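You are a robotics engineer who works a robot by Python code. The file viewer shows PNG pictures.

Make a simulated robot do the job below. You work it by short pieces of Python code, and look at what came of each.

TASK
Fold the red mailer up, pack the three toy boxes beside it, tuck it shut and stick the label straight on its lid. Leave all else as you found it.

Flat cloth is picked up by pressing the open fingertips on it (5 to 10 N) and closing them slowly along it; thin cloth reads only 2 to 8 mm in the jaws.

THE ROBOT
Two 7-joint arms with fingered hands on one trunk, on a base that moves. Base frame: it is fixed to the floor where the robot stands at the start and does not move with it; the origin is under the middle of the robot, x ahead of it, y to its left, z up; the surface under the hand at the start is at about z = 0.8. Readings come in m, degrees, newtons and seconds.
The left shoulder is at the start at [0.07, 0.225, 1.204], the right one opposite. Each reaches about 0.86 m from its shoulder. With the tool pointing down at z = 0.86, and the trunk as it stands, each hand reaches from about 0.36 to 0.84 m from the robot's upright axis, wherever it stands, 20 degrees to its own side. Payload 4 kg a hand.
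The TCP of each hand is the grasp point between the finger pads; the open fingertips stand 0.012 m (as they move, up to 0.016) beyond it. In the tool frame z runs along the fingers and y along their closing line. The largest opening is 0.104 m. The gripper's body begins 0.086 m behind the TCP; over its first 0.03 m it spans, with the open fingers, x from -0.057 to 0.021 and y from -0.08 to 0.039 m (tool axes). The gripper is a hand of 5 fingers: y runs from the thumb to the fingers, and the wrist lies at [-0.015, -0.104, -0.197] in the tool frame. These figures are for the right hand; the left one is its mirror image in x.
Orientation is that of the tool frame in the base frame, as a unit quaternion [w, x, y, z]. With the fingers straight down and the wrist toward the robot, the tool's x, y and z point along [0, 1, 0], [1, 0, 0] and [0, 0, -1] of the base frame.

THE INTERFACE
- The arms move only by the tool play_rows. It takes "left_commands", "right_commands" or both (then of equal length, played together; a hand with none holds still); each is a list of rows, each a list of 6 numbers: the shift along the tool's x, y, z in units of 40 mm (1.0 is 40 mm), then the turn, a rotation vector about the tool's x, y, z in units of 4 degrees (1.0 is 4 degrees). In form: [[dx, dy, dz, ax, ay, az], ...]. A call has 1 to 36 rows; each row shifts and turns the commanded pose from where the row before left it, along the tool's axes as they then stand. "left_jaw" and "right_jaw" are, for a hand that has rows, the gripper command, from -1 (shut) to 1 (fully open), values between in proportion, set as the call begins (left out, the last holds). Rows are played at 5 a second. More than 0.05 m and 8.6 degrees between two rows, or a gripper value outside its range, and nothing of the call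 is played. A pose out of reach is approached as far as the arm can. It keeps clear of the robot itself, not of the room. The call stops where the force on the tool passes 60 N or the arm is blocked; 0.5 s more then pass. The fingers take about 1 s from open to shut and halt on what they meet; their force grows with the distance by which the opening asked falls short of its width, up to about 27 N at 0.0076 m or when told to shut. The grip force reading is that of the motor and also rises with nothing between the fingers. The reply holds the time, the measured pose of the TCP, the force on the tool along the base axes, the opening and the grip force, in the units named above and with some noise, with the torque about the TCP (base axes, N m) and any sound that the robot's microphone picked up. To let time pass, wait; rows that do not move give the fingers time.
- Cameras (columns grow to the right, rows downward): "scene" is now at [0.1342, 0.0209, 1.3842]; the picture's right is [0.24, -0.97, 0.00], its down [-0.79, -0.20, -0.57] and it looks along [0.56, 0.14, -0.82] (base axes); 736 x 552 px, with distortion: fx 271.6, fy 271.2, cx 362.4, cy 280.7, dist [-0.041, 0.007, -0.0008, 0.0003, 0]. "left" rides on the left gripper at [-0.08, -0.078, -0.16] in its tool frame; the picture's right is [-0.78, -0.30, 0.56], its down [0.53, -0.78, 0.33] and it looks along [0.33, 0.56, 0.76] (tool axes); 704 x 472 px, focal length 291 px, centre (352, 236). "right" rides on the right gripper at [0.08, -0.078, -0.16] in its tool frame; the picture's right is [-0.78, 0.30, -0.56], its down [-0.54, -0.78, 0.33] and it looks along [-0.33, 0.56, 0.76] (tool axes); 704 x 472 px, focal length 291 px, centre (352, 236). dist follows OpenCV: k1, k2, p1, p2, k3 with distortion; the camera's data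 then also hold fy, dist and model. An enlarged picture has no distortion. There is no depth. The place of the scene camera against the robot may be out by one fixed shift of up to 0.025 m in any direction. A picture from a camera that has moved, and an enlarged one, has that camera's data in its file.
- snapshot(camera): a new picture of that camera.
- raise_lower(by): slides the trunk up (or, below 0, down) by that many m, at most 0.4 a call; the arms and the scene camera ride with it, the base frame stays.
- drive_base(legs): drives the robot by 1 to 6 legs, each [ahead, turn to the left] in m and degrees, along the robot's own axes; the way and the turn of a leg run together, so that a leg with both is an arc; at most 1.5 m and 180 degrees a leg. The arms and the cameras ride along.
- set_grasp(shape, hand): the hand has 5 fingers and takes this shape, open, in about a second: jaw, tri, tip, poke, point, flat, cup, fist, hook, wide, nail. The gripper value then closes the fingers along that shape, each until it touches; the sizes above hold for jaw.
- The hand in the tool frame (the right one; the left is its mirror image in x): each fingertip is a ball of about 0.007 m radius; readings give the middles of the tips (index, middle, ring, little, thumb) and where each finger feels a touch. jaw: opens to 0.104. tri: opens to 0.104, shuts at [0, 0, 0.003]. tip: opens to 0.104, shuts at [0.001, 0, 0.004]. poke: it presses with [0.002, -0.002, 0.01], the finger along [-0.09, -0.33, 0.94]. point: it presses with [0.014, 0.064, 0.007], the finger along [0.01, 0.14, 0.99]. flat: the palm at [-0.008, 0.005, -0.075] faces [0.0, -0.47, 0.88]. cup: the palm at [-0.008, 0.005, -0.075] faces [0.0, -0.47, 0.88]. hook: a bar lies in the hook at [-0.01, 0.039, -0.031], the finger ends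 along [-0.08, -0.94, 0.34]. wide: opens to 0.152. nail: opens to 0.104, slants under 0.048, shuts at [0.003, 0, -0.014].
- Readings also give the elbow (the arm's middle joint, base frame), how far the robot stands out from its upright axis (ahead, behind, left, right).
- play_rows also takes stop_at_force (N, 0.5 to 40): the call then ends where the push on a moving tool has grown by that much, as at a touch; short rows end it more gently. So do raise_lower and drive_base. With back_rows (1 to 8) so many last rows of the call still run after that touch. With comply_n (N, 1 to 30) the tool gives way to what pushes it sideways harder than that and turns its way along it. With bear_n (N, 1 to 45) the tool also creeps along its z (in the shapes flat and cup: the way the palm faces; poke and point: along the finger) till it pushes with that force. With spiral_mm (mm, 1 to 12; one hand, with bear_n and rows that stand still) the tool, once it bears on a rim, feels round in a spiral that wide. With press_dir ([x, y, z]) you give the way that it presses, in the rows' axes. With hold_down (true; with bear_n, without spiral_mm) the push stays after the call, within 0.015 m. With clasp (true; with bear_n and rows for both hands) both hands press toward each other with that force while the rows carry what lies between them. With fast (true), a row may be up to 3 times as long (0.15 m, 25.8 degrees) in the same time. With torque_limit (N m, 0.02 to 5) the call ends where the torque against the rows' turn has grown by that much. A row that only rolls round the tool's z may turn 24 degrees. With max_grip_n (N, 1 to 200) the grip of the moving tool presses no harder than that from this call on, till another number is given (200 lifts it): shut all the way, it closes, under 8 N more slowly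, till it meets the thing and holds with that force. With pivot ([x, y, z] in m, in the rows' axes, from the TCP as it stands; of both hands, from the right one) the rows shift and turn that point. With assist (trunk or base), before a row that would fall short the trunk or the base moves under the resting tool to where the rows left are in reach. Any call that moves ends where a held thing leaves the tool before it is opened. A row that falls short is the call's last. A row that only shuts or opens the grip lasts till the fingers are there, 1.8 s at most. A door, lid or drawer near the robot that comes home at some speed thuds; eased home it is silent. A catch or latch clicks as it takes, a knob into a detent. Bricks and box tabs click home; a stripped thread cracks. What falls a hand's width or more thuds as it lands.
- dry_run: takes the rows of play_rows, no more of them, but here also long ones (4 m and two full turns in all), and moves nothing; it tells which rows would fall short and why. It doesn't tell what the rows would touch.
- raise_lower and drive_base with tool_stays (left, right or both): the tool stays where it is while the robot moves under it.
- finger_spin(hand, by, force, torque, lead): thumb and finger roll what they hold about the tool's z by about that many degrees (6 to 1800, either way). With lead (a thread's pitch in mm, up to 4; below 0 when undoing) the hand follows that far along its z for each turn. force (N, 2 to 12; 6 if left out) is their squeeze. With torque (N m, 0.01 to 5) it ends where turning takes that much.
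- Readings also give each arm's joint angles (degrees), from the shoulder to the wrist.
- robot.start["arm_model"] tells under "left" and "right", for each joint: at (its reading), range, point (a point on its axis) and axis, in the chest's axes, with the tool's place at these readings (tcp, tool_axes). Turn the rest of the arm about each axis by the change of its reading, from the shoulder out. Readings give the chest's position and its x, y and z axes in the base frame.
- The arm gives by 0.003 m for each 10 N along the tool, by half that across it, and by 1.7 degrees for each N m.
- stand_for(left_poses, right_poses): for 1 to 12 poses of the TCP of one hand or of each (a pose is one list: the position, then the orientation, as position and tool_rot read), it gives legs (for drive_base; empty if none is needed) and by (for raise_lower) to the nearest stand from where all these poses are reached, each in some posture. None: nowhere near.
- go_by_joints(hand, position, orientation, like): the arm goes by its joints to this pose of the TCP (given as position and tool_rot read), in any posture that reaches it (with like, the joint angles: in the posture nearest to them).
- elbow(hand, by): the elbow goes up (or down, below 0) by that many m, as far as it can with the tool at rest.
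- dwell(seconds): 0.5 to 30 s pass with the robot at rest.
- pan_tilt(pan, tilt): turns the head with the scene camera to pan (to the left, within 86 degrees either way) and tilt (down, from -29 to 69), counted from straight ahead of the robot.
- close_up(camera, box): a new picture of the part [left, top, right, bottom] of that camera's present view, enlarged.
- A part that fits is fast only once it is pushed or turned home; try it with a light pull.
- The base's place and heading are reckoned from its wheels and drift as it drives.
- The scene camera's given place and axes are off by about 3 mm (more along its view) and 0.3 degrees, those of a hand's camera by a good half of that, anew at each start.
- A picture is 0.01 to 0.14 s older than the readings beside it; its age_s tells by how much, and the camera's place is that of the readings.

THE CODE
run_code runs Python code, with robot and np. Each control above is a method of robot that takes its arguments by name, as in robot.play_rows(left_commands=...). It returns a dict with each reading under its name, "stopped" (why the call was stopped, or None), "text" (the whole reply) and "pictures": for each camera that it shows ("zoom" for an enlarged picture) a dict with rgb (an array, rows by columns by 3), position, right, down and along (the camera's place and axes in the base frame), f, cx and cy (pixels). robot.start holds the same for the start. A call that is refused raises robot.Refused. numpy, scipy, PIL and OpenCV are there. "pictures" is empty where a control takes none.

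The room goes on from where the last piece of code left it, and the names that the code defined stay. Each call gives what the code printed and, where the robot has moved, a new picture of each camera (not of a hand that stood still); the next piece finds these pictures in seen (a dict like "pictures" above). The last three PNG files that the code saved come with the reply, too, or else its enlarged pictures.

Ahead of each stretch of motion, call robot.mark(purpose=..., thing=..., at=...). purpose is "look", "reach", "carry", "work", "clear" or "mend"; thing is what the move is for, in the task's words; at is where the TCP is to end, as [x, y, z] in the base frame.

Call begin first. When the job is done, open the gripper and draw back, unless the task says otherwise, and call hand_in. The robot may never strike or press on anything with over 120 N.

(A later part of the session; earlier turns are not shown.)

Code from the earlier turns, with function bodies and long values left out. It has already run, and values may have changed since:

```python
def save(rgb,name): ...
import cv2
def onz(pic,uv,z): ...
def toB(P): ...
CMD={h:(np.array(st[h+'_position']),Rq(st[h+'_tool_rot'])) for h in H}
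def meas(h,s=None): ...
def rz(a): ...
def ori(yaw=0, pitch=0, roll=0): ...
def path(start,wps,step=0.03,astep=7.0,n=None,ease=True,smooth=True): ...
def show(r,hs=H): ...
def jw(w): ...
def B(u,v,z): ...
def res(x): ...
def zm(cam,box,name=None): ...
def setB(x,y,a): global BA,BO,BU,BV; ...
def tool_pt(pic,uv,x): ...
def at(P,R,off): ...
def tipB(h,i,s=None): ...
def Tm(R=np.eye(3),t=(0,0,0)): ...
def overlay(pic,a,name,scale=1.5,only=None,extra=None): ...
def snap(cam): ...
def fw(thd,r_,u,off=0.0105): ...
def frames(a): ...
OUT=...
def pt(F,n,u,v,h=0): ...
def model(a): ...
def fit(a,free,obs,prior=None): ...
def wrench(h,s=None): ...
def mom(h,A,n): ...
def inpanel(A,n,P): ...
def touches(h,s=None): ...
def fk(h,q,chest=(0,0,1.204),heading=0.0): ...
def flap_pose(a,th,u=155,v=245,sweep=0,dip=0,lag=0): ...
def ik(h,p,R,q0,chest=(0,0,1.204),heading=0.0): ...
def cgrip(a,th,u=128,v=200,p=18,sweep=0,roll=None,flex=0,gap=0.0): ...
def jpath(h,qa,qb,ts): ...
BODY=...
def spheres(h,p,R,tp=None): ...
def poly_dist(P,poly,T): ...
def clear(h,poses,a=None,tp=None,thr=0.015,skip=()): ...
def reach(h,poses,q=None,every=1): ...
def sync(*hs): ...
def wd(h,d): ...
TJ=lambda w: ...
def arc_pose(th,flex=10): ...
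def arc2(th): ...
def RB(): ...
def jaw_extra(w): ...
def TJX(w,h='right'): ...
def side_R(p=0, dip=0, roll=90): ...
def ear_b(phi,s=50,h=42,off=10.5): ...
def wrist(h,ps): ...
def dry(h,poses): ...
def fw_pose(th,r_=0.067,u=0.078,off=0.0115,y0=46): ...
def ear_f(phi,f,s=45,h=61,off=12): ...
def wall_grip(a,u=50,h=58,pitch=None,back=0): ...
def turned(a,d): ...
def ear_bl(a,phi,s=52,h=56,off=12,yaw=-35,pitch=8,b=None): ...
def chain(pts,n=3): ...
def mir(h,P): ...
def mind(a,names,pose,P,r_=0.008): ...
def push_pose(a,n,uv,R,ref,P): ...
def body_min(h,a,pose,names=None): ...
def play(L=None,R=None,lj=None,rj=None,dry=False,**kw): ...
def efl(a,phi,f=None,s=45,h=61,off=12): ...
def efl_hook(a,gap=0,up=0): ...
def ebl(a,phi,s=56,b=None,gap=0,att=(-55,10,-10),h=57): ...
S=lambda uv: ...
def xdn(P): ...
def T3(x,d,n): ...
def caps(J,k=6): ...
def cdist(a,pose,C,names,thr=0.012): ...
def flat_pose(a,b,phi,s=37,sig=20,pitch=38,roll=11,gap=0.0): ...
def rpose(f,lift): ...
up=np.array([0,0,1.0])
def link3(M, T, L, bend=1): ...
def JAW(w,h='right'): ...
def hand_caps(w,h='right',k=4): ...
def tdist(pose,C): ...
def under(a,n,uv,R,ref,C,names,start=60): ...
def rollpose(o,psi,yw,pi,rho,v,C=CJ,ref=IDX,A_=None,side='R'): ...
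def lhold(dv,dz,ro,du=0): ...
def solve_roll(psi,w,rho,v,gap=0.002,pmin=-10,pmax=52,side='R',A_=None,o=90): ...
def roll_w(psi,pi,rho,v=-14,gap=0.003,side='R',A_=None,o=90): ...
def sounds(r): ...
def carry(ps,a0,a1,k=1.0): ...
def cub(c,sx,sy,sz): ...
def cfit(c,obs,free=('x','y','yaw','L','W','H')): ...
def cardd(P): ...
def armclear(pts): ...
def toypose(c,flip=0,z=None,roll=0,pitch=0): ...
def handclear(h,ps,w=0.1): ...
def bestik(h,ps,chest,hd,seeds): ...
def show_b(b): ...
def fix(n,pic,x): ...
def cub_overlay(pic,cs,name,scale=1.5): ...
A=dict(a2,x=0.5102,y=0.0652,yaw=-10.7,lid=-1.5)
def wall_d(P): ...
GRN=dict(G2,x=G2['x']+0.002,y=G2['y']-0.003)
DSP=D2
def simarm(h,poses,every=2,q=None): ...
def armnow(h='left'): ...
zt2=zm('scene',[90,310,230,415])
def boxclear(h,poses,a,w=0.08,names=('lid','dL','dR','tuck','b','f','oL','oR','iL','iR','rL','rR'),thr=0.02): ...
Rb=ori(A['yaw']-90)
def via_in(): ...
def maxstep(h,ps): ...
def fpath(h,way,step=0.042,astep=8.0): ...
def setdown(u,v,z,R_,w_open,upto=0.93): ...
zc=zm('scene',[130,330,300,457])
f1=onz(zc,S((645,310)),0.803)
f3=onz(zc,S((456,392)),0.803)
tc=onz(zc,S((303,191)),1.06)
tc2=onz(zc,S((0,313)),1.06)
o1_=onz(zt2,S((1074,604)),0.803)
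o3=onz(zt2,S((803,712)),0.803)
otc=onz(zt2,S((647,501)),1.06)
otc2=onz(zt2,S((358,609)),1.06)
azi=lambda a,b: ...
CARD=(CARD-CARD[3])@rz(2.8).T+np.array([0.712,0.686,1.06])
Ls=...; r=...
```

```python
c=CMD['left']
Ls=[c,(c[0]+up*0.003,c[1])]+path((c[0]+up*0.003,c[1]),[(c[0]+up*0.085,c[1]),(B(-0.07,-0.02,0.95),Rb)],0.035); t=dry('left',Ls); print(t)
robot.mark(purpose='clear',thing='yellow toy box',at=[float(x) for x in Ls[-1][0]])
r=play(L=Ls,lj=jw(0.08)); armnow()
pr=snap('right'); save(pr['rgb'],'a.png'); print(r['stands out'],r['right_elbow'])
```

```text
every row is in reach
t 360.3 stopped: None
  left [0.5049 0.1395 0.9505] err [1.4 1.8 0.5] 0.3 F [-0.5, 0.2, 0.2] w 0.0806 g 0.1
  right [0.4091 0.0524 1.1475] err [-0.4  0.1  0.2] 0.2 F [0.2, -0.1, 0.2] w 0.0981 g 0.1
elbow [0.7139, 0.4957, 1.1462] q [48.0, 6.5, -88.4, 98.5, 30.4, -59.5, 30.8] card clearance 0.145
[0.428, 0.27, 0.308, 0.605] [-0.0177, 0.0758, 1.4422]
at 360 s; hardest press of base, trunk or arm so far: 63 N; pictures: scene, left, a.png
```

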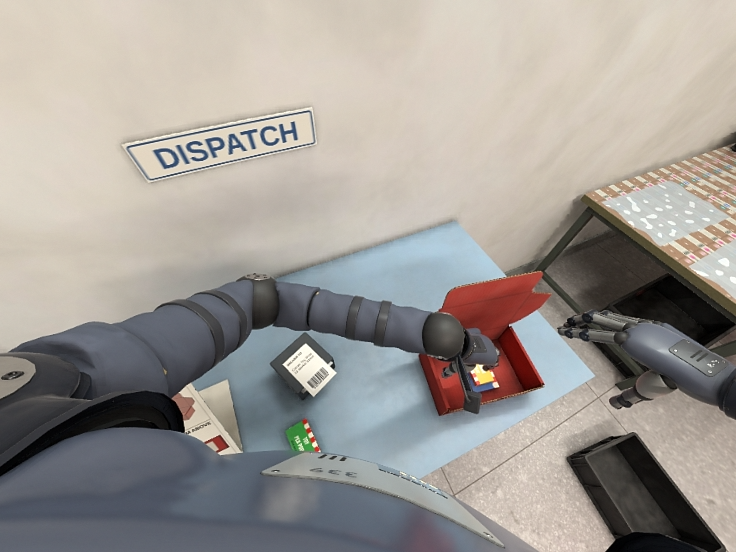

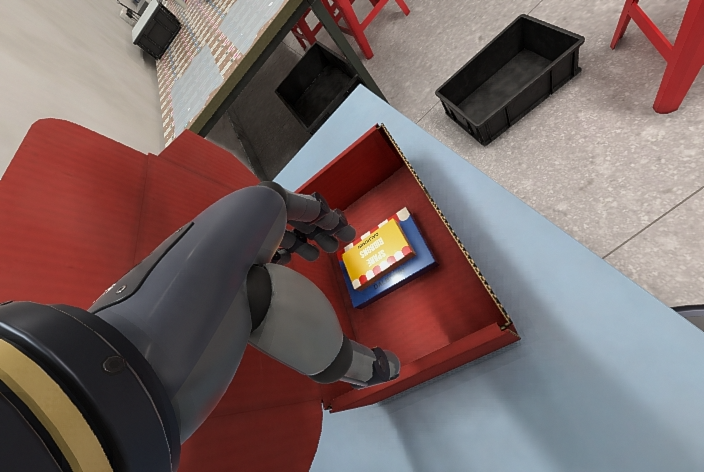

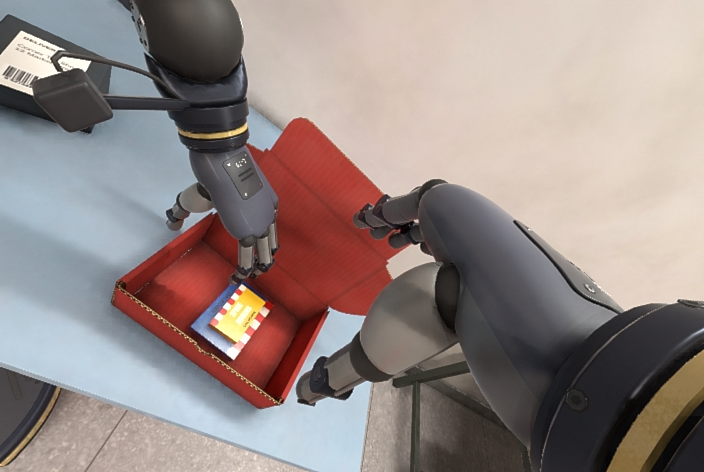

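```python
robot.mark(purpose='reach',thing='green toy box',at=[0.524,0.534,0.814])
r=robot.drive_base(legs=[[-0.18,0],[0,-68.5],[0.45,0],[0,94.2]]); LAST=r; sync('left','right')
print(r['stopped'],r['robot x, y, heading'],r['clock'],sounds(r),r['left_position'],r['right_position'],r['left_elbow'])
```

```text
None [0.0499, 0.1593, -8.3] 371.0 ['hardest press of base, trunk or arm so far: 63 N', 'stops so far: 1'] [0.3804, -0.0594, 0.9501] [0.3375, -0.1821, 1.1462] [0.3917, 0.3545, 1.1481]
at 371 s; hardest press of base, trunk or arm so far: 63 N; pictures: scene, right, left
```

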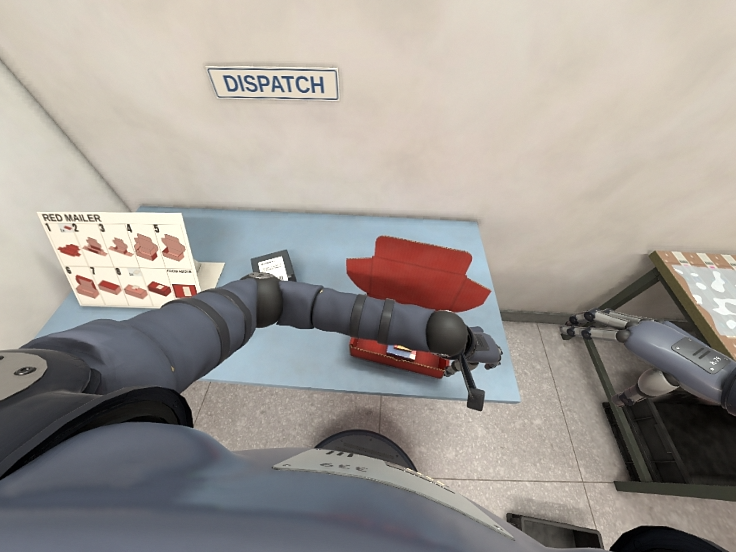

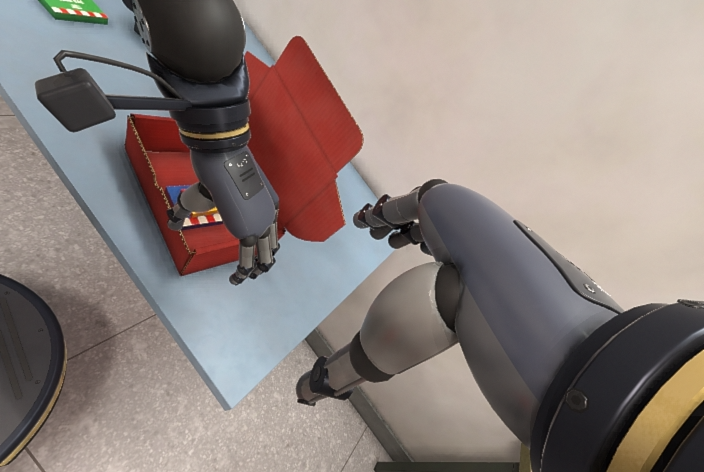

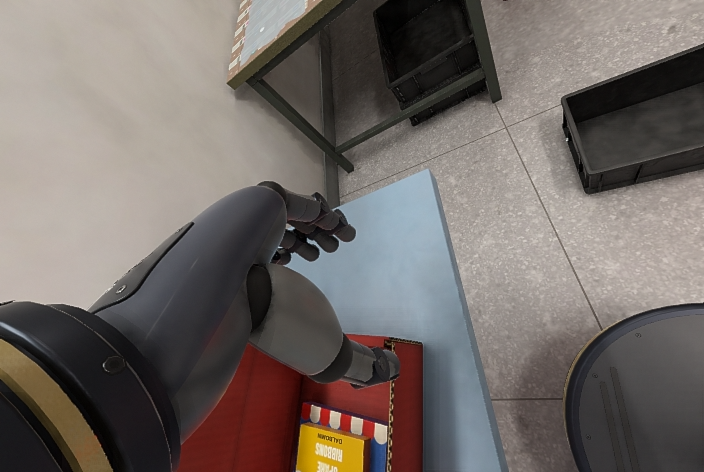

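```python
z=zm('scene',[320,220,540,385]); pr=snap('right'); pl=snap('left'); zc=zm('scene',[20,195,320,345])
overlay(z,A,'a.png'); overlay(pr,A,'b.png'); save(cv2.resize(zc['rgb'],None,fx=1.5,fy=1.5),'c.png')
```

```text
at 371 s; hardest press of base, trunk or arm so far: 63 N; pictures: a.png, b.png, c.png
```

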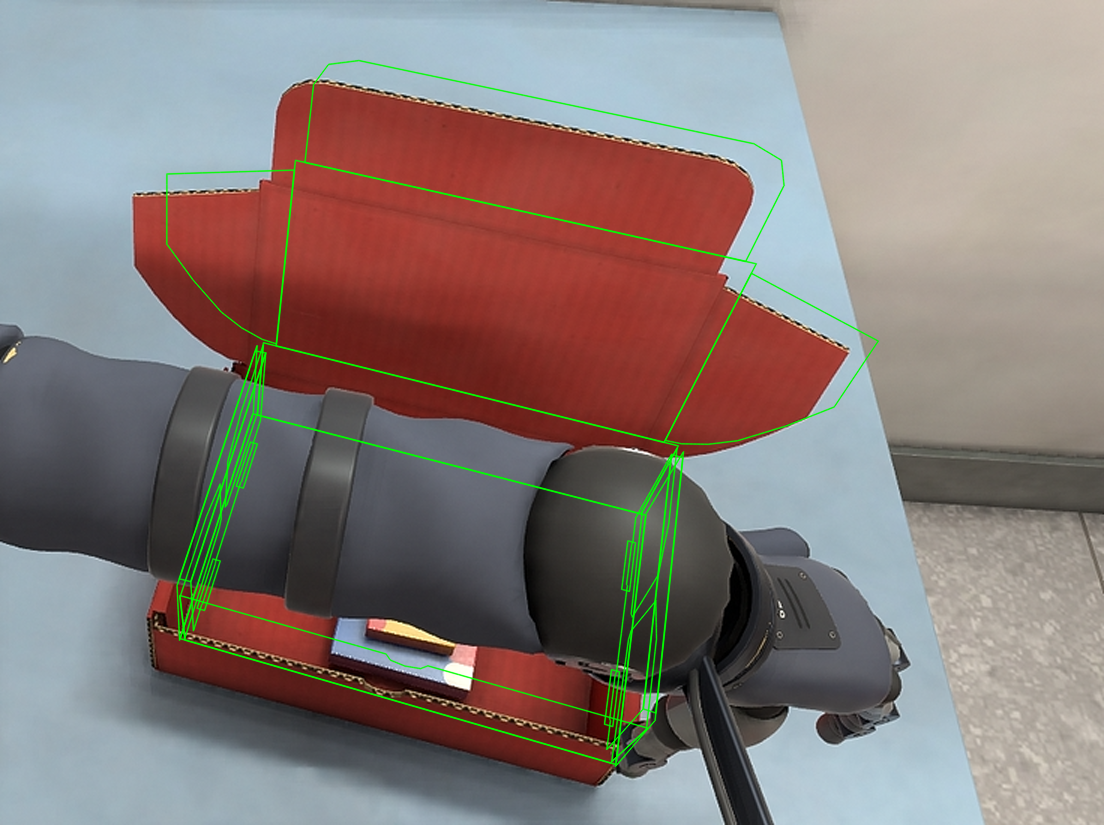

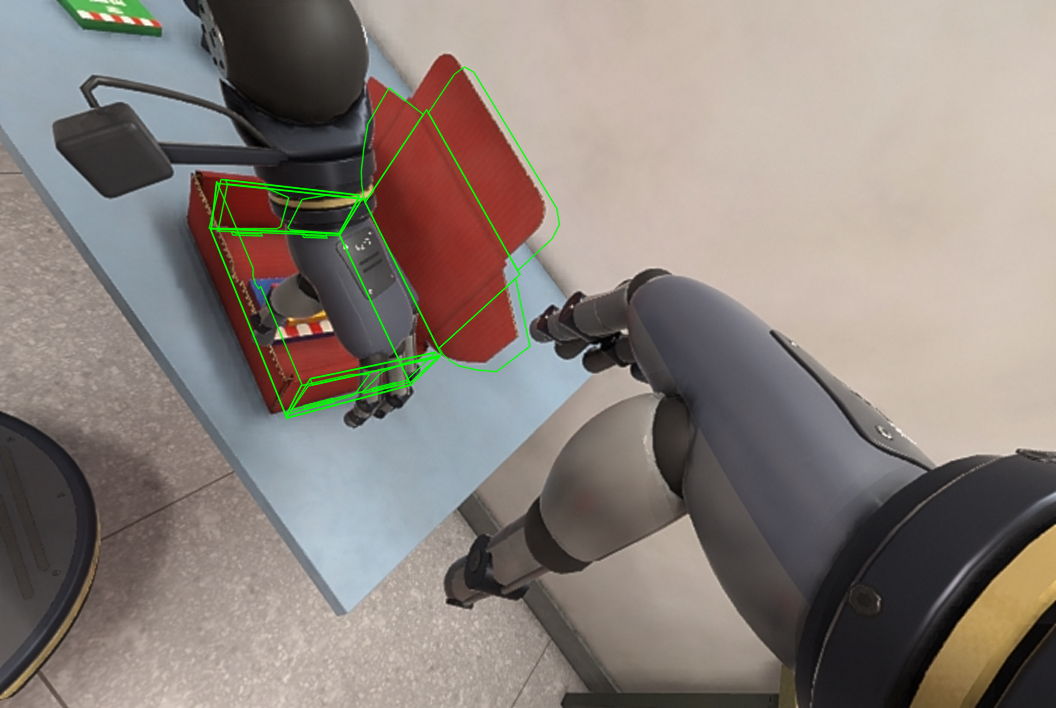

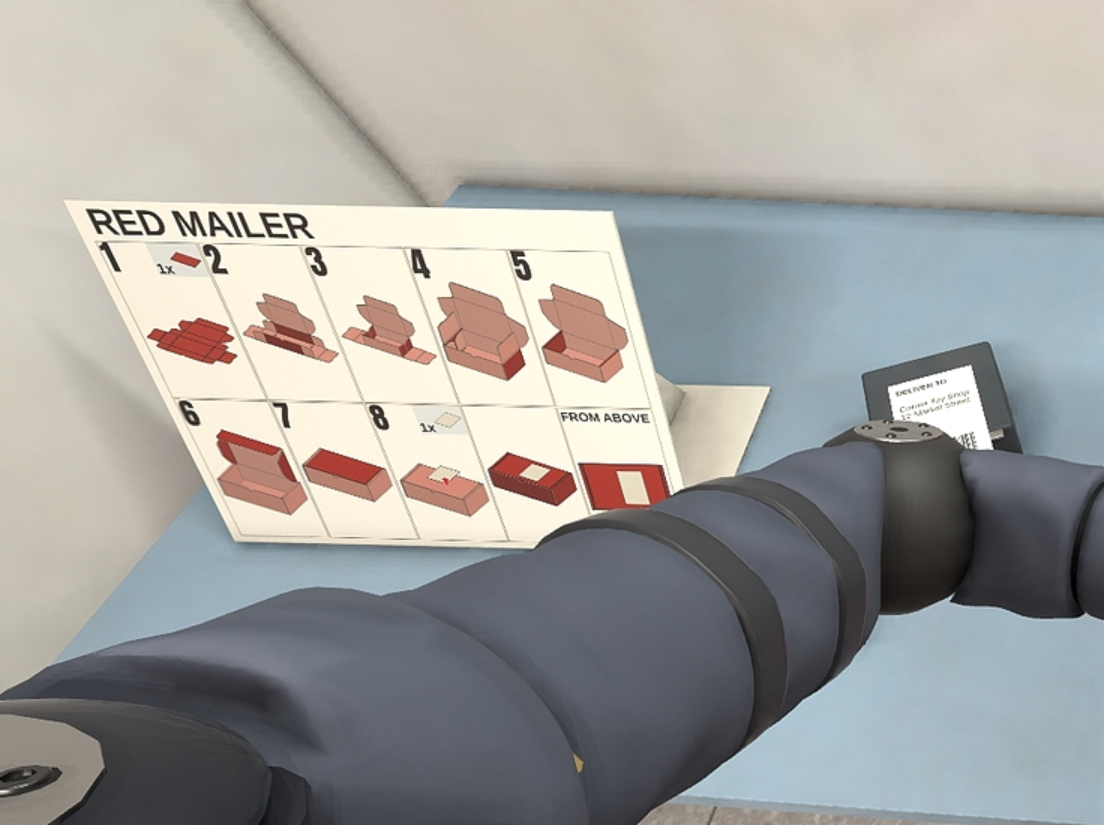

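```python
o1=[(z,1.5,(261,181),('lid',-115,312)),(z,1.5,(727,276),('lid',115,312)),(z,1.5,(156,625),('f',-123,-157.5)),(z,1.5,(154,668),('base',-127,-80,-2)),(z,1.5,(598,784),('base',127,-80,-2)),(z,1.5,(134,195),('dL',-184,281)),(z,1.5,(849,351),('dR',184,281)),(z,1.5,(236,364),('b',-123,157.5))]
o2=[(pr,1.5,(372,77),('dL',-184,281)),(pr,1.5,(197,175),('f',-123,-157.5)),(pr,1.5,(271,412),('base',127,-80,-2)),(pr,1.5,(187,217),('base',-127,-80,-2)),(pr,1.5,(518,339),('dR',184,281)),(pl,1,(391,340),('f',123,-157.5)),(pl,1,(423,343),('base',127,-80,-2))]
A_old=dict(A); A=fit(A,['x','y','yaw','lid','f'],o1+o2); setB(A['x'],A['y'],A['yaw'])
def remap(c):
    P,_=carry((np.array([c['x'],c['y'],0]),np.eye(3)),A_old,A); return dict(c,x=float(P[0]),y=float(P[1]),yaw=c['yaw']+A['yaw']-A_old['yaw'])
GRN=remap(GRN); DSP=remap(DSP); CARD=np.array([carry((P,np.eye(3)),A_old,A)[0] for P in CARD]); print(GRN,DSP,CARD)
print('card top corner seen',onz(zc,S((613,211)),1.06),'green corners',onz(pr,S((160,25)),0.814),onz(pr,S((80,18)),0.814),cub(GRN,1,-1,1),cub(GRN,-1,-1,1))
def cardd(P):
    P=np.atleast_2d(P); o=CARD[0]; e1=CARD[1]-o; L1=np.linalg.norm(e1); e1/=L1; e2=CARD[3]-o; e2-=e1*(e1@e2); L2=np.linalg.norm(e2); e2/=L2
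    d=P-o; a=np.clip(d@e1,0,L1); b=np.clip(d@e2,0,L2); return np.linalg.norm(d-a[:,None]*e1-b[:,None]*e2,axis=1)
def worst(h,ps,obst=cardd):
    # least clearance of the arm over every elbow place on the outer, usable half of its circle
    hd=LAST['robot x, y, heading'][2]; S_=np.array(LAST['chest position'])+rz(hd)@np.array([0.068,0.225 if h=='left' else -0.225,0]); W=wrist(h,ps)
    D=np.linalg.norm(W-S_); ax=(W-S_)/D; a=(0.331**2-0.31**2+D*D)/(2*D); rr=np.sqrt(max(0.331**2-a*a,0)); e1=np.cross(ax,up); e1/=np.linalg.norm(e1); e2=np.cross(e1,ax); o=[]
    for t in np.radians(np.arange(0,360,15)):
        E=S_+a*ax+rr*(np.cos(t)*e1+np.sin(t)*e2); tt=np.linspace(0,1,10)[:,None]
        o.append(min((obst(S_+tt*(E-S_))-0.06).min(),(obst(E+tt*(W-E))-0.055).min()))
    return round(float(min(o)),3),round(float(D),3)
gg=toypose(GRN,1,z=0.8135); preg=(gg[0]+up*0.085,gg[1])
Ls=fpath('left',[(np.array([0.41,0.2,0.95]),ori(-76)),(np.array([0.455,0.45,0.93]),ori(-79)),preg]); print(len(Ls),dry('left',Ls+path(preg,[gg],n=3)),boxclear('left',Ls,A,thr=0.03))
print([worst('left',q_) for q_ in Ls[::2]+[gg]],handclear('left',gg))
```

```text
{'x': 0.4965, 'y': 0.0778, 'z': 0.803, 'yaw': -9.2, 'f': 86.2, 'fR': 90, 'tx': 0, 'ty': 0, 'b': 86.7, 'oR': 90, 'lid': -2.0, 'dR': 1.9, 'bR': 90, 'fL': 90, 'bL': 90, 'rR': 85, 'iR': 95, 'oL': 90, 'rL': 85, 'iL': 95}
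[1.3 0.4 1.5 0.6 1.2 0.7 1.5 1.  2.  3.2 2.8 3.5 1.2 2.3 1.7]
{'x': 0.4982907679705655, 'y': 0.5470511446079622, 'yaw': 10.359996475341626, 'L': 0.0926, 'W': 0.0544, 'H': 0.0135} {'x': 0.669384855245285, 'y': 0.49980981419030057, 'yaw': 26.659096475341627, 'L': 0.1076, 'W': 0.1179, 'H': 0.0738} [[0.5294 0.6875 0.8008]
 [0.4843 1.1127 0.8008]
 [0.6417 1.1295 1.0614]
 [0.682  0.7037 1.06  ]]
card top corner seen [0.6895 0.7049 1.06  ] green corners [0.5532 0.5338 0.814 ] [0.4628 0.5143 0.814 ] [0.5487 0.5286 0.8141] [0.4576 0.512  0.8141]
17 every row is in reach {}
[(0.379, 0.438), (0.333, 0.394), (0.31, 0.36), (0.325, 0.342), (0.345, 0.345), (0.301, 0.37), (0.237, 0.414), (0.174, 0.474), (0.131, 0.522), (0.089, 0.571)] (np.float64(0.086), np.float64(0.47))
at 371 s; hardest press of base, trunk or arm so far: 63 N; pictures: scene
```

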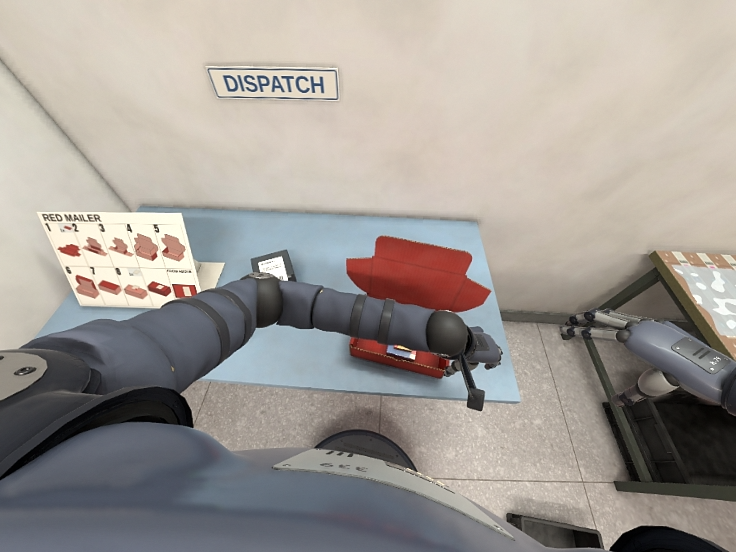

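```python
GRN=dict(GRN,x=GRN['x']+0.002,y=GRN['y']+0.002); gg=toypose(GRN,1,z=0.8135); preg=(gg[0]+up*0.075,gg[1])
Ls=fpath('left',[(np.array([0.41,0.2,0.95]),ori(-76)),(np.array([0.46,0.45,0.925]),ori(-79)),preg])
robot.mark(purpose='reach',thing='green toy box',at=[float(x) for x in gg[0]])
r=play(L=Ls,lj=jw(0.084)); armnow()
pl=snap('left'); cub_overlay(pl,[GRN,DSP],'a.png')
```

```text
t 374.9 stopped: None
  left [0.4986 0.5486 0.8871] err [-1.7 -0.5 -1.4] 0.3 F [0.4, -1.1, -0.2] w 0.0845 g 0.1
  right [ 0.337  -0.1819  1.1459] err [-0.5  0.2 -0.3] 0.2 F [-0.1, 0.2, 0.1] w 0.0981 g 0.0
elbow [0.2699, 0.6713, 1.2975] q [47.5, 74.8, -91.3, 75.8, 142.0, -45.4, -108.0] card clearance 0.133
at 375 s; hardest press of base, trunk or arm so far: 63 N; pictures: scene, left, a.png
```

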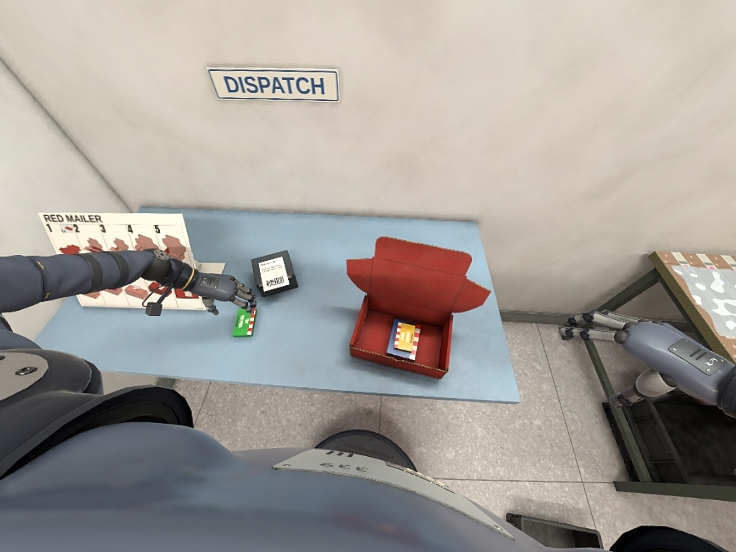

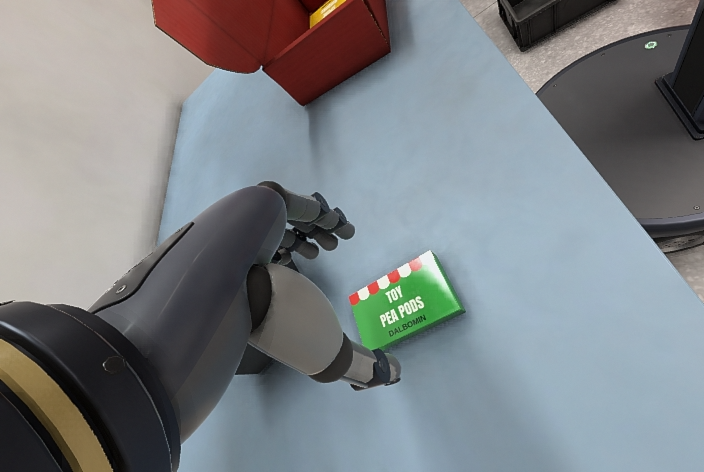

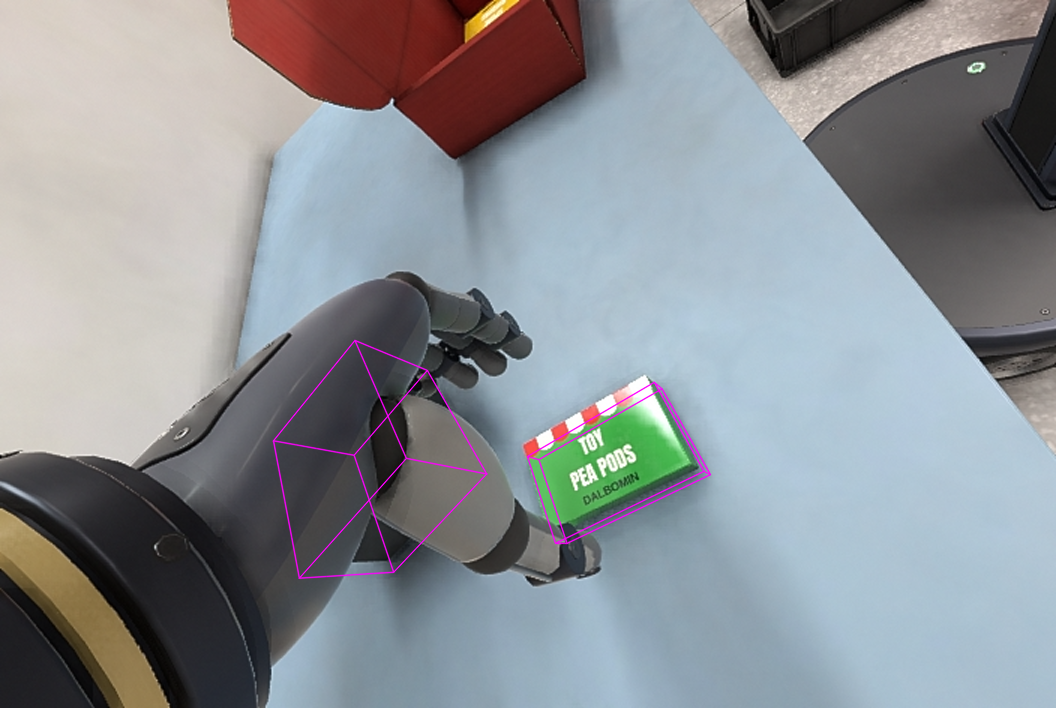

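```python
GRN=cfit(GRN,[(pl,S((524,441)),(1,-1,1)),(pl,S((647,376)),(-1,-1,1)),(pl,S((698,468)),(-1,1,1))],free=('x','y','yaw','H'))
zd=zm('scene',[225,240,320,311]); cub_overlay(zd,[DSP,GRN],'a.png')
```

```text
{'x': 0.5015, 'y': 0.5436, 'yaw': 6.7092, 'L': 0.0926, 'W': 0.0544, 'H': 0.0157} [1.1 3.8 1.5]
at 375 s; hardest press of base, trunk or arm so far: 63 N; pictures: a.png
```

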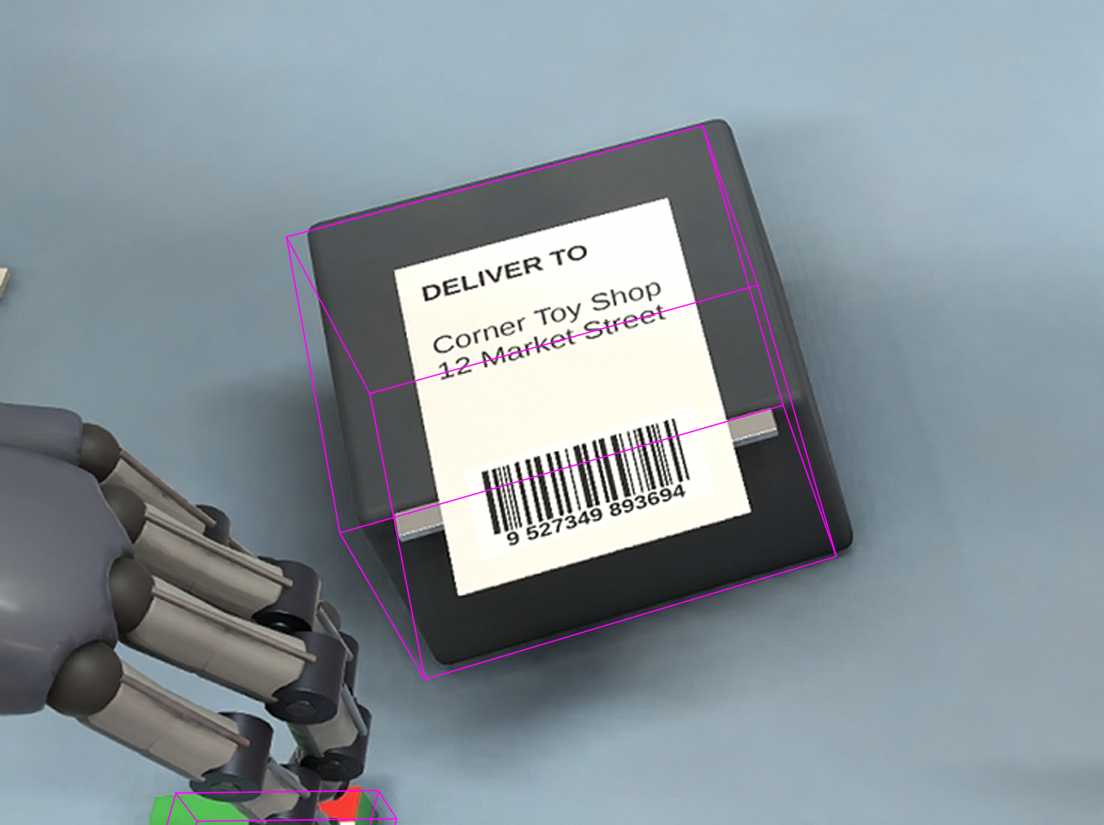

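```python
DSP=cfit(DSP,[(zd,S((306,228)),(1,1,1)),(zd,S((726,117)),(1,-1,1)),(zd,S((804,397)),(-1,-1,1)),(zd,S((358,522)),(-1,1,1)),(zd,S((440,667)),(-1,1,0)),(zd,S((856,547)),(-1,-1,0))])
LBL=np.array([onz(zd,S(uv),0.8765) for uv in((394,269),(668,198),(751,512),(458,596))]); print(np.round(LBL,4))
GRN['yaw']=8.0; GRN['H']=0.0145
gg=toypose(GRN,1,z=0.8135); gg=(gg[0]-0.010*gg[1][:,0],gg[1])
C=hand_caps(0.078,'left'); edge=np.r_[np.linspace(LBL[3],LBL[2],20),np.linspace(LBL[3],LBL[0],20)]
dm=min(min(np.linalg.norm(edge-(gg[0]+up*h_+gg[1]@c_),axis=1).min()-r_ for _,c_,r_ in C) for h_ in np.linspace(0,0.07,8)); print('label clearance',dm)
if dm>0.008:
    sync('left')
    r=play(L=path(CMD['left'],[(gg[0]+up*0.05,gg[1]),(gg[0]+up*0.007,gg[1])],n=4),lj=jw(0.078)); r=play(L=path(CMD['left'],[(gg[0]-up*0.0005,gg[1])],n=2),stop_at_force=3)
    c=CMD['left']
    if r['stopped']: c=(c[0]+up*0.001,c[1])
    r=play(L=[c],lj=-1,max_grip_n=12); print([None if t is None else np.round(t,4) for t in touches('left')])
```

```text
{'x': 0.6735, 'y': 0.4953, 'yaw': 26.192, 'L': 0.1075, 'W': 0.1193, 'H': 0.073} [0.5 0.5 0.4 0.4 0.5 0.5]
[[0.6811 0.5414 0.8765]
 [0.7143 0.4726 0.8765]
 [0.611  0.4217 0.8765]
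 [0.5774 0.4902 0.8765]]
label clearance 0.03157772087338304
t 376.2 stopped: None
  left [0.4924 0.5437 0.8231] err [0.8 1.5 2.6] 0.2 F [-0.2, -0.8, 0.3] w 0.079 g 0.1
  right [ 0.3373 -0.1818  1.1462] err [-0.2  0.3  0. ] 0.3 F [0.3, 0.0, 0.5] w 0.0981 g 0.0
t 377.1 stopped: None
  left [0.4921 0.5425 0.8158] err [0.5 0.3 2.8] 0.1 F [-0.3, -0.3, 0.1] w 0.0798 g 0.0
  right [ 0.3371 -0.1817  1.1466] err [-0.4  0.4  0.4] 0.3 F [-0.1, 1.0, -0.5] w 0.0981 g 0.0
t 378.8 stopped: None
  left [0.4923 0.5423 0.8156] err [0.7 0.1 2.6] 0.1 F [-0.4, -0.3, -0.6] w 0.0497 g 11.2
  right [ 0.3371 -0.1818  1.1461] err [-0.4  0.3 -0.1] 0.3 F [0.4, -0.5, -0.2] w 0.0981 g 0.1
  | left_mean force: [0.19, -0.1, -0.06]
  | left_touch: [[-0.0055, 0.0236, 0.0044], [0.0103, 0.0238, 0.0044], [0.0277, 0.0229, 0.0011], -, [-0.001, -0.031, 0.0027]]
  | right_mean force: [-0.07, -0.2, 0.18]
[array([0.4901, 0.5182, 0.8112]), array([0.5058, 0.5201, 0.8112]), array([0.5229, 0.5234, 0.8146]), None, array([0.487 , 0.5729, 0.8129])]
at 379 s; hardest press of base, trunk or arm so far: 63 N; pictures: scene, left
```

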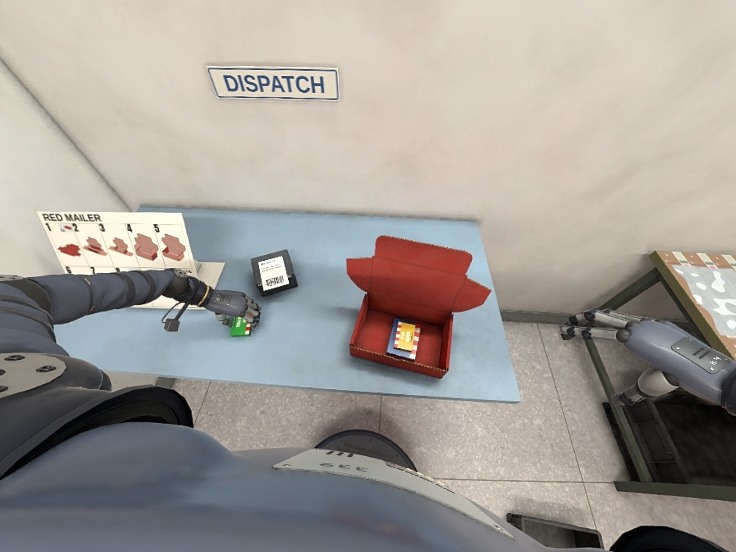

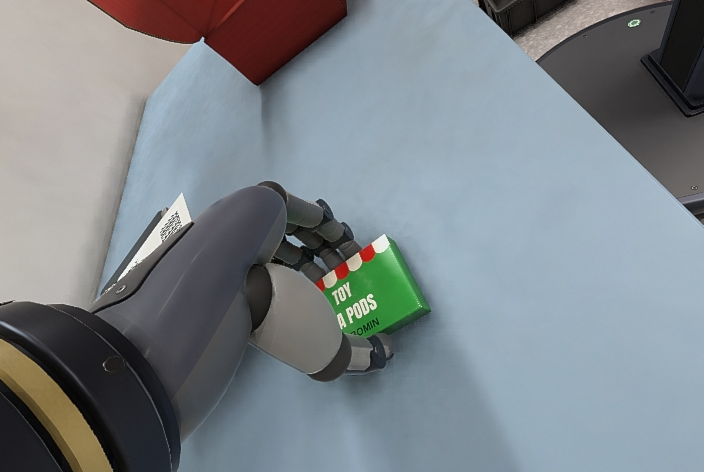

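```python
sync('left'); c=CMD['left']; Rb=ori(A['yaw']-90)
print('yellow in the box',np.round(toB(onz(snap('scene'),(406.5,336.5),0.8325)),4))
uu,vv=0.0185,-0.0065
way=[(c[0]+np.array([-0.012,-0.003,0.085]),c[1]),(np.array([0.475,0.38,0.93]),ori(-90)),(B(-0.13,-0.014,0.93),Rb),(B(-0.01,-0.008,0.922),Rb),(B(uu,vv,0.89),Rb),(B(uu,vv,0.856),Rb)]
Ls=fpath('left',way); t=dry('left',Ls); print(len(Ls),t,boxclear('left',Ls,A,w=0.055,thr=0.025))
if t.startswith('every'):
    robot.mark(purpose='carry',thing='green toy box',at=[float(x) for x in B(uu,vv,0.8475)])
    r=play(L=Ls); armnow()
    if not r['stopped']: r=play(L=path(CMD['left'],[(B(uu,vv,0.841),Rb)],n=4),stop_at_force=2.0)
```

```text
yellow in the box [0.015  0.0017 0.8325]
18 every row is in reach {}
t 382.9 stopped: None
  left [0.4866 0.0602 0.8535] err [-0.5 -0.4 -2.5] 0.3 F [-0.1, -0.5, -0.3] w 0.0475 g 12.1
  right [ 0.3373 -0.1824  1.1462] err [-0.2 -0.3  0. ] 0.3 F [0.7, -0.1, -0.6] w 0.0981 g 0.1
  | left_touch: [[-0.0058, 0.0231, 0.0039], [0.0102, 0.023, 0.0039], [0.0274, 0.0226, -0.0003], -, [0.0004, -0.0302, 0.003]]
elbow [0.4239, 0.4203, 1.1871] q [55.7, 18.9, -97.0, 75.3, 88.7, -35.4, -44.7] card clearance 0.342
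t 384.1 stopped: stopped in row 4 (left hand): the force on the tool changed by as much as was asked; the commanded pose now lies on the row's line, as far along as the tool got
  left [0.485  0.0596 0.8476] err [ 0.1 -0.   0.2] 0.0 F [0.7, -0.1, 0.8] w 0.0477 g 12.1
  right [ 0.3374 -0.1824  1.1461] err [-0.1 -0.3 -0.1] 0.3 F [-0.8, 0.0, 0.8] w 0.0981 g 0.1
  | left_touch: [[-0.0063, 0.0238, 0.0036], [0.0112, 0.023, 0.0043], [0.0262, 0.0217, 0.0004], -, [-0.0001, -0.0314, 0.0033]]
at 384 s; hardest press of base, trunk or arm so far: 63 N; pictures: scene, left
```

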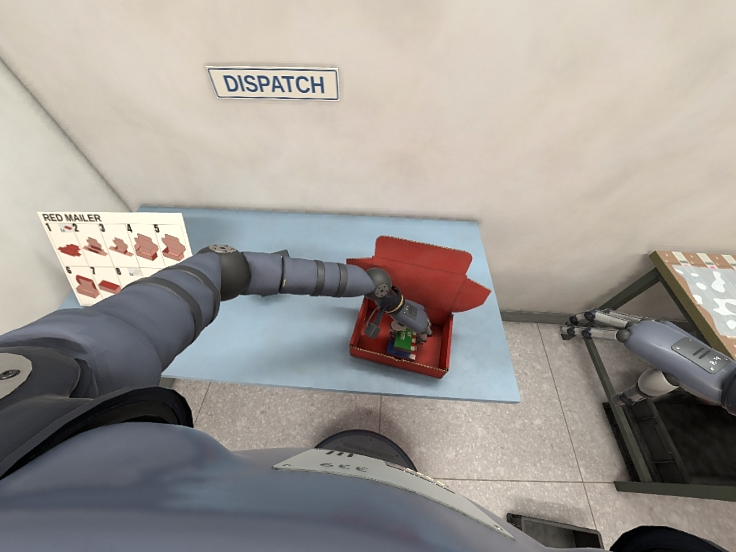

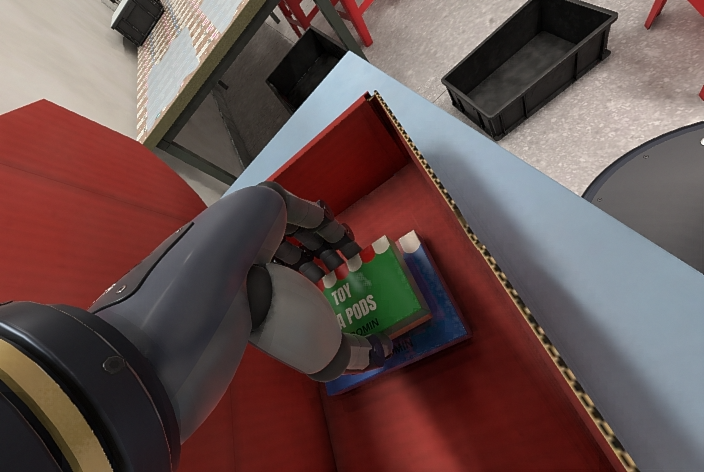

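```python
c=CMD['left']; Lh=(B(-0.1205,-0.008,0.8225),ori(A['yaw']-90,-9))
Ls=[c,(c[0]+up*0.004,c[1])]+path((c[0]+up*0.004,c[1]),[(B(0.0,-0.007,0.895),Rb),(B(-0.085,-0.008,0.915),ori(A['yaw']-90,-5)),(Lh[0]+up*0.06,Lh[1]),(Lh[0]+up*0.012,Lh[1])],0.03)
t=dry('left',Ls); print(len(Ls),t,boxclear('left',Ls,A,w=0.104,thr=0.012))
if t.startswith('every') :
    robot.mark(purpose='reach',thing='red mailer, to hold it down',at=[float(x) for x in Lh[0]])
    r=play(L=Ls,lj=1)
    r=robot.raise_lower(by=-0.13,tool_stays='left'); LAST=r; show(r); sync('left','right'); armnow(); print(r['right_elbow'],r['right_joint angles'])
    z=zm('scene',[300,170,540,350]); overlay(z,A,'a.png')
```

```text
12 every row is in reach {}
t 391.7 stopped: None
  left [0.5086 0.1992 0.8356] err [0.8 1.1 1.1] 0.3 F [1.1, -0.5, 0.8] w 0.0972 g 0.0
  right [ 0.3373 -0.1824  1.1462] err [-0.2 -0.3  0. ] 0.3 F [0.7, 0.9, 0.9] w 0.0981 g 0.0
t 394.3 stopped: None
  left [0.5087 0.1998 0.8352] err [0.9 1.7 0.7] 0.2 F [0.6, -0.4, -0.4] w 0.0972 g 0.1
  right [ 0.3375 -0.1827  1.0178] err [   0.    -0.6 -128.4] 0.3 F [0.3, 0.4, -1.0] w 0.0981 g 0.1
elbow [0.4175, 0.5398, 1.1455] q [69.9, 41.5, -97.6, 99.7, 88.4, -48.9, -37.6] card clearance 0.254
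[-0.0434, -0.3691, 1.3123] [51.7, 113.8, -74.3, 143.6, -87.7, 17.7, 167.0]
at 395 s; hardest press of base, trunk or arm so far: 63 N; pictures: scene, right, left, a.png
```

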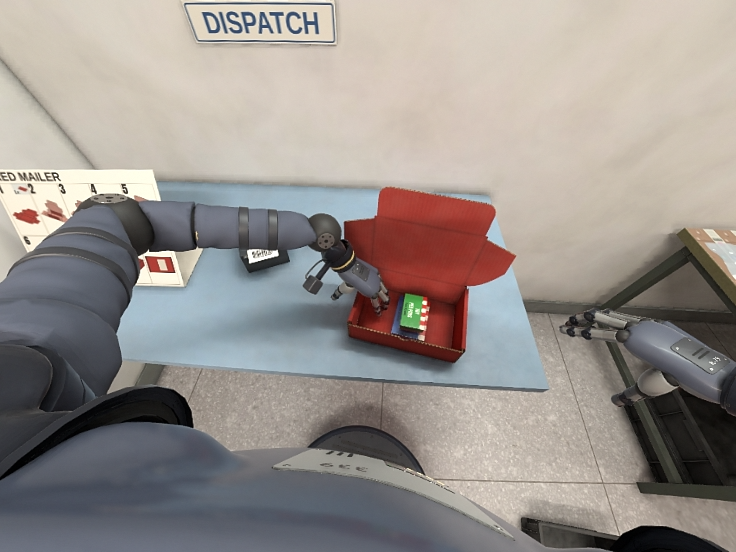

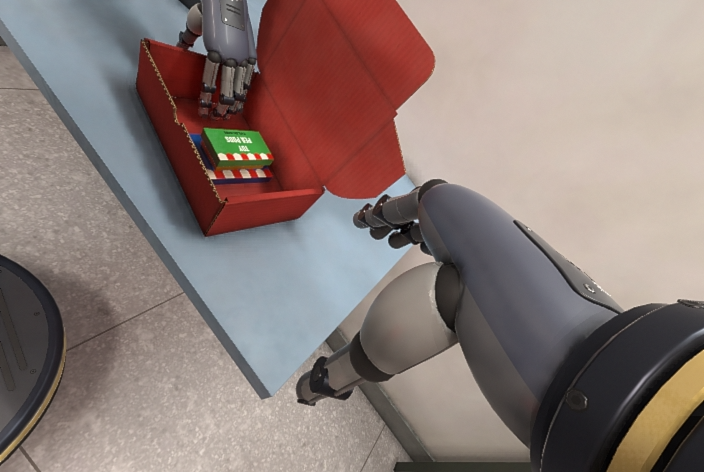

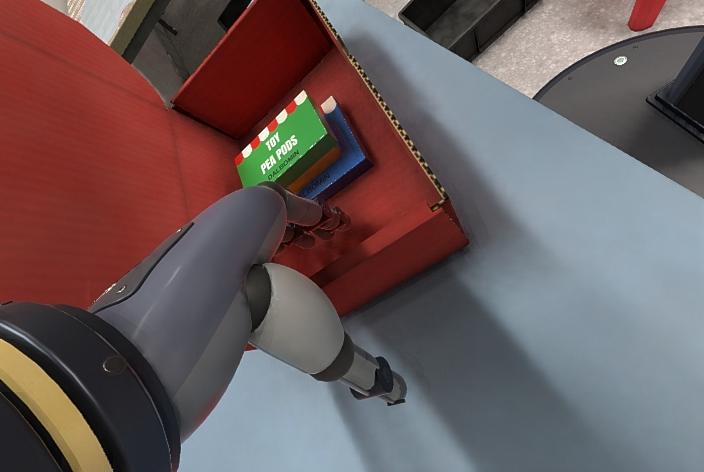

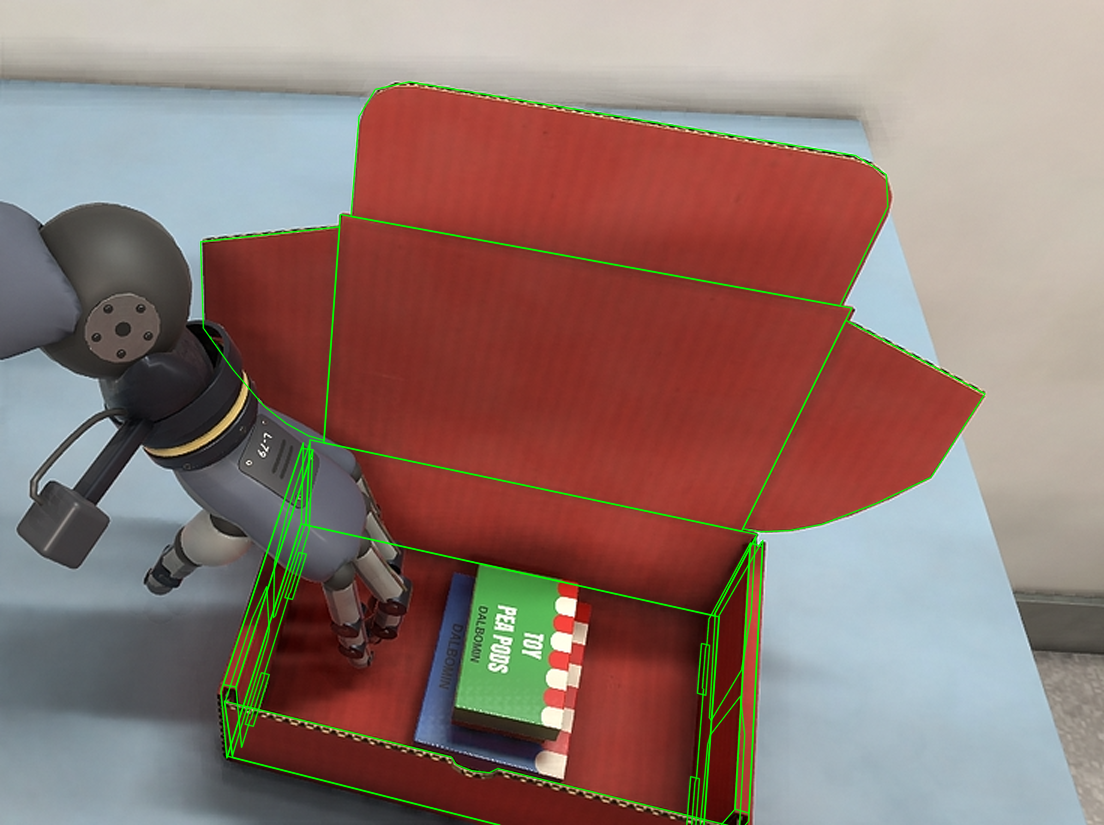

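```python
import inspect
sc=snap('scene'); save(cv2.resize(np.ascontiguousarray(sc['rgb']).astype(np.uint8),None,fx=1.5,fy=1.5,interpolation=cv2.INTER_CUBIC),'sc.png')
z=zm('scene',[280,140,560,350]); overlay(z,A,'z.png')
l=snap('left'); overlay(l,A,'l.png')
for k in OUT: print(k,OUT[k])
print(BODY)
print({k:v for k,v in LAST.items() if k not in('pictures','text')})
```

```text
base [(-126, -79), (126, -79), (126, 79), (-126, 79)]
b [(-123, 79), (123, 79), (123, 157.5), (-123, 157.5)]
f [(-123, -79), (123, -79), (123, -157.5), (11, -157.5), (8, -149.5), (0, -146.5), (-8, -149.5), (-11, -157.5), (-123, -157.5)]
lid [(-115, 157.5), (115, 157.5), (115, 312), (-115, 312)]
tuck [(-110, 312), (110, 312), (110, 364), (104, 378), (90, 384), (-90, 384), (-104, 378), (-110, 364)]
bR [(123, 82), (194, 82), (198, 86), (198, 139), (172, 152), (123, 155)]
base slotbR [(117.3, 25.6), (121.9, 25.6), (121.9, 58.4), (117.3, 58.4)]
fR [(123, -82), (194, -82), (198, -86), (198, -139), (172, -152), (123, -155)]
base slotfR [(117.3, -25.6), (121.9, -25.6), (121.9, -58.4), (117.3, -58.4)]
dR [(115, 159.5), (124, 160.5), (137, 166.5), (150, 176.5), (168, 199.5), (184, 225), (184, 281), (115, 305)]
oR [(126, -80), (126, 80), (205, 80), (205, -80)]
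rR [(205, -76), (205, 76), (211.5, 76), (211.5, -76)]
iR [(211.5, -76), (211.5, 76), (287.5, 73.5), (287.5, 57), (290, 55), (290, 29), (287.5, 27), (287.5, -27), (290, -29), (290, -55), (287.5, -57), (287.5, -73.5)]
bL [(-123, 82), (-194, 82), (-198, 86), (-198, 139), (-172, 152), (-123, 155)]
base slotbL [(-117.3, 25.6), (-121.9, 25.6), (-121.9, 58.4), (-117.3, 58.4)]
fL [(-123, -82), (-194, -82), (-198, -86), (-198, -139), (-172, -152), (-123, -155)]
base slotfL [(-117.3, -25.6), (-121.9, -25.6), (-121.9, -58.4), (-117.3, -58.4)]
dL [(-115, 159.5), (-124, 160.5), (-137, 166.5), (-150, 176.5), (-168, 199.5), (-184, 225), (-184, 281), (-115, 305)]
oL [(-126, -80), (-126, 80), (-205, 80), (-205, -80)]
rL [(-205, -76), (-205, 76), (-211.5, 76), (-211.5, -76)]
iL [(-211.5, -76), (-211.5, 76), (-287.5, 73.5), (-287.5, 57), (-290, 55), (-290, 29), (-287.5, 27), (-287.5, -27), (-290, -29), (-290, -55), (-287.5, -57), (-287.5, -73.5)]
{'wrist': ((-0.015, -0.104, -0.197), 0.05), 'flange': ((-0.015, -0.071, -0.153), 0.043), 'cam': ((0.085, -0.085, -0.17), 0.028), 'palm1': ((0.002, -0.015, -0.105), 0.022), 'palm2': ((-0.036, -0.015, -0.105), 0.022), 'heel1': ((0.0, -0.045, -0.125), 0.024), 'heel2': ((-0.034, -0.045, -0.125), 0.024), 'kn1': ((0.008, 0.022, -0.082), 0.015), 'kn2': ((-0.017, 0.024, -0.082), 0.015), 'kn3': ((-0.043, 0.018, -0.086), 0.015), 'thb': ((0.002, -0.044, -0.075), 0.02)}
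{'stopped': None, 'clock': 394.3, 'left_position': [0.5087, 0.1998, 0.8352], 'left_tool_rot': [-0.078, 0.994, -0.08, 0.005], 'left_wrist_force': [0.6, -0.4, -0.4], 'left_wrist_torque': [-0.03, -0.01, -0.03], 'left_gripper_width': 0.0972, 'left_grip_force': 0.1, 'left_shape': 'jaw', 'left_fingertips': [[-0.0057, 0.057, 0.0033], [0.0108, 0.0585, 0.0042], [0.0281, 0.0603, -0.0009], [0.0433, 0.0574, -0.0192], [0.0, -0.0598, 0.001]], 'left_joint angles': [69.9, 41.5, -97.6, 99.7, 88.4, -48.9, -37.6], 'left_elbow': [0.4175, 0.5398, 1.1455], 'right_position': [0.3375, -0.1827, 1.0178], 'right_tool_rot': [0.058, 0.497, 0.862, 0.087], 'right_wrist_force': [0.3, 0.4, -1.0], 'right_wrist_torque': [0.02, -0.04, 0.0], 'right_gripper_width': 0.0981, 'right_grip_force': 0.1, 'right_shape': 'jaw', 'right_fingertips': [[0.006, 0.0587, 0.0033], [-0.0108, 0.0589, 0.0038], [-0.0269, 0.0588, -0.0003], [-0.0432, 0.0572, -0.0196], [-0.0003, -0.0586, 0.0019]], 'right_joint angles': [51.7, 113.8, -74.3, 143.6, -87.7, 17.7, 167.0], 'right_elbow': [-0.0434, -0.3691, 1.3123], 'trunk travel left (down, up)': [-0.733, 0.207], 'robot x, y, heading': [0.0499, 0.1593, -8.4], 'stands out': [0.522, 0.27, 0.499, 0.605], 'chest position': [0.0483, 0.1571, 1.239], 'chest axes': [[0.9901, -0.1403, -0.0001], [0.1403, 0.9901, 0.0001], [0.0001, -0.0001, 1.0]], 'head pan, tilt': [14.0, 54.9], 'hardest press of base, trunk or arm so far': '63 N', 'stops so far': 1}
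at 398 s; hardest press of base, trunk or arm so far: 63 N; pictures: sc.png, z.png, l.png
```

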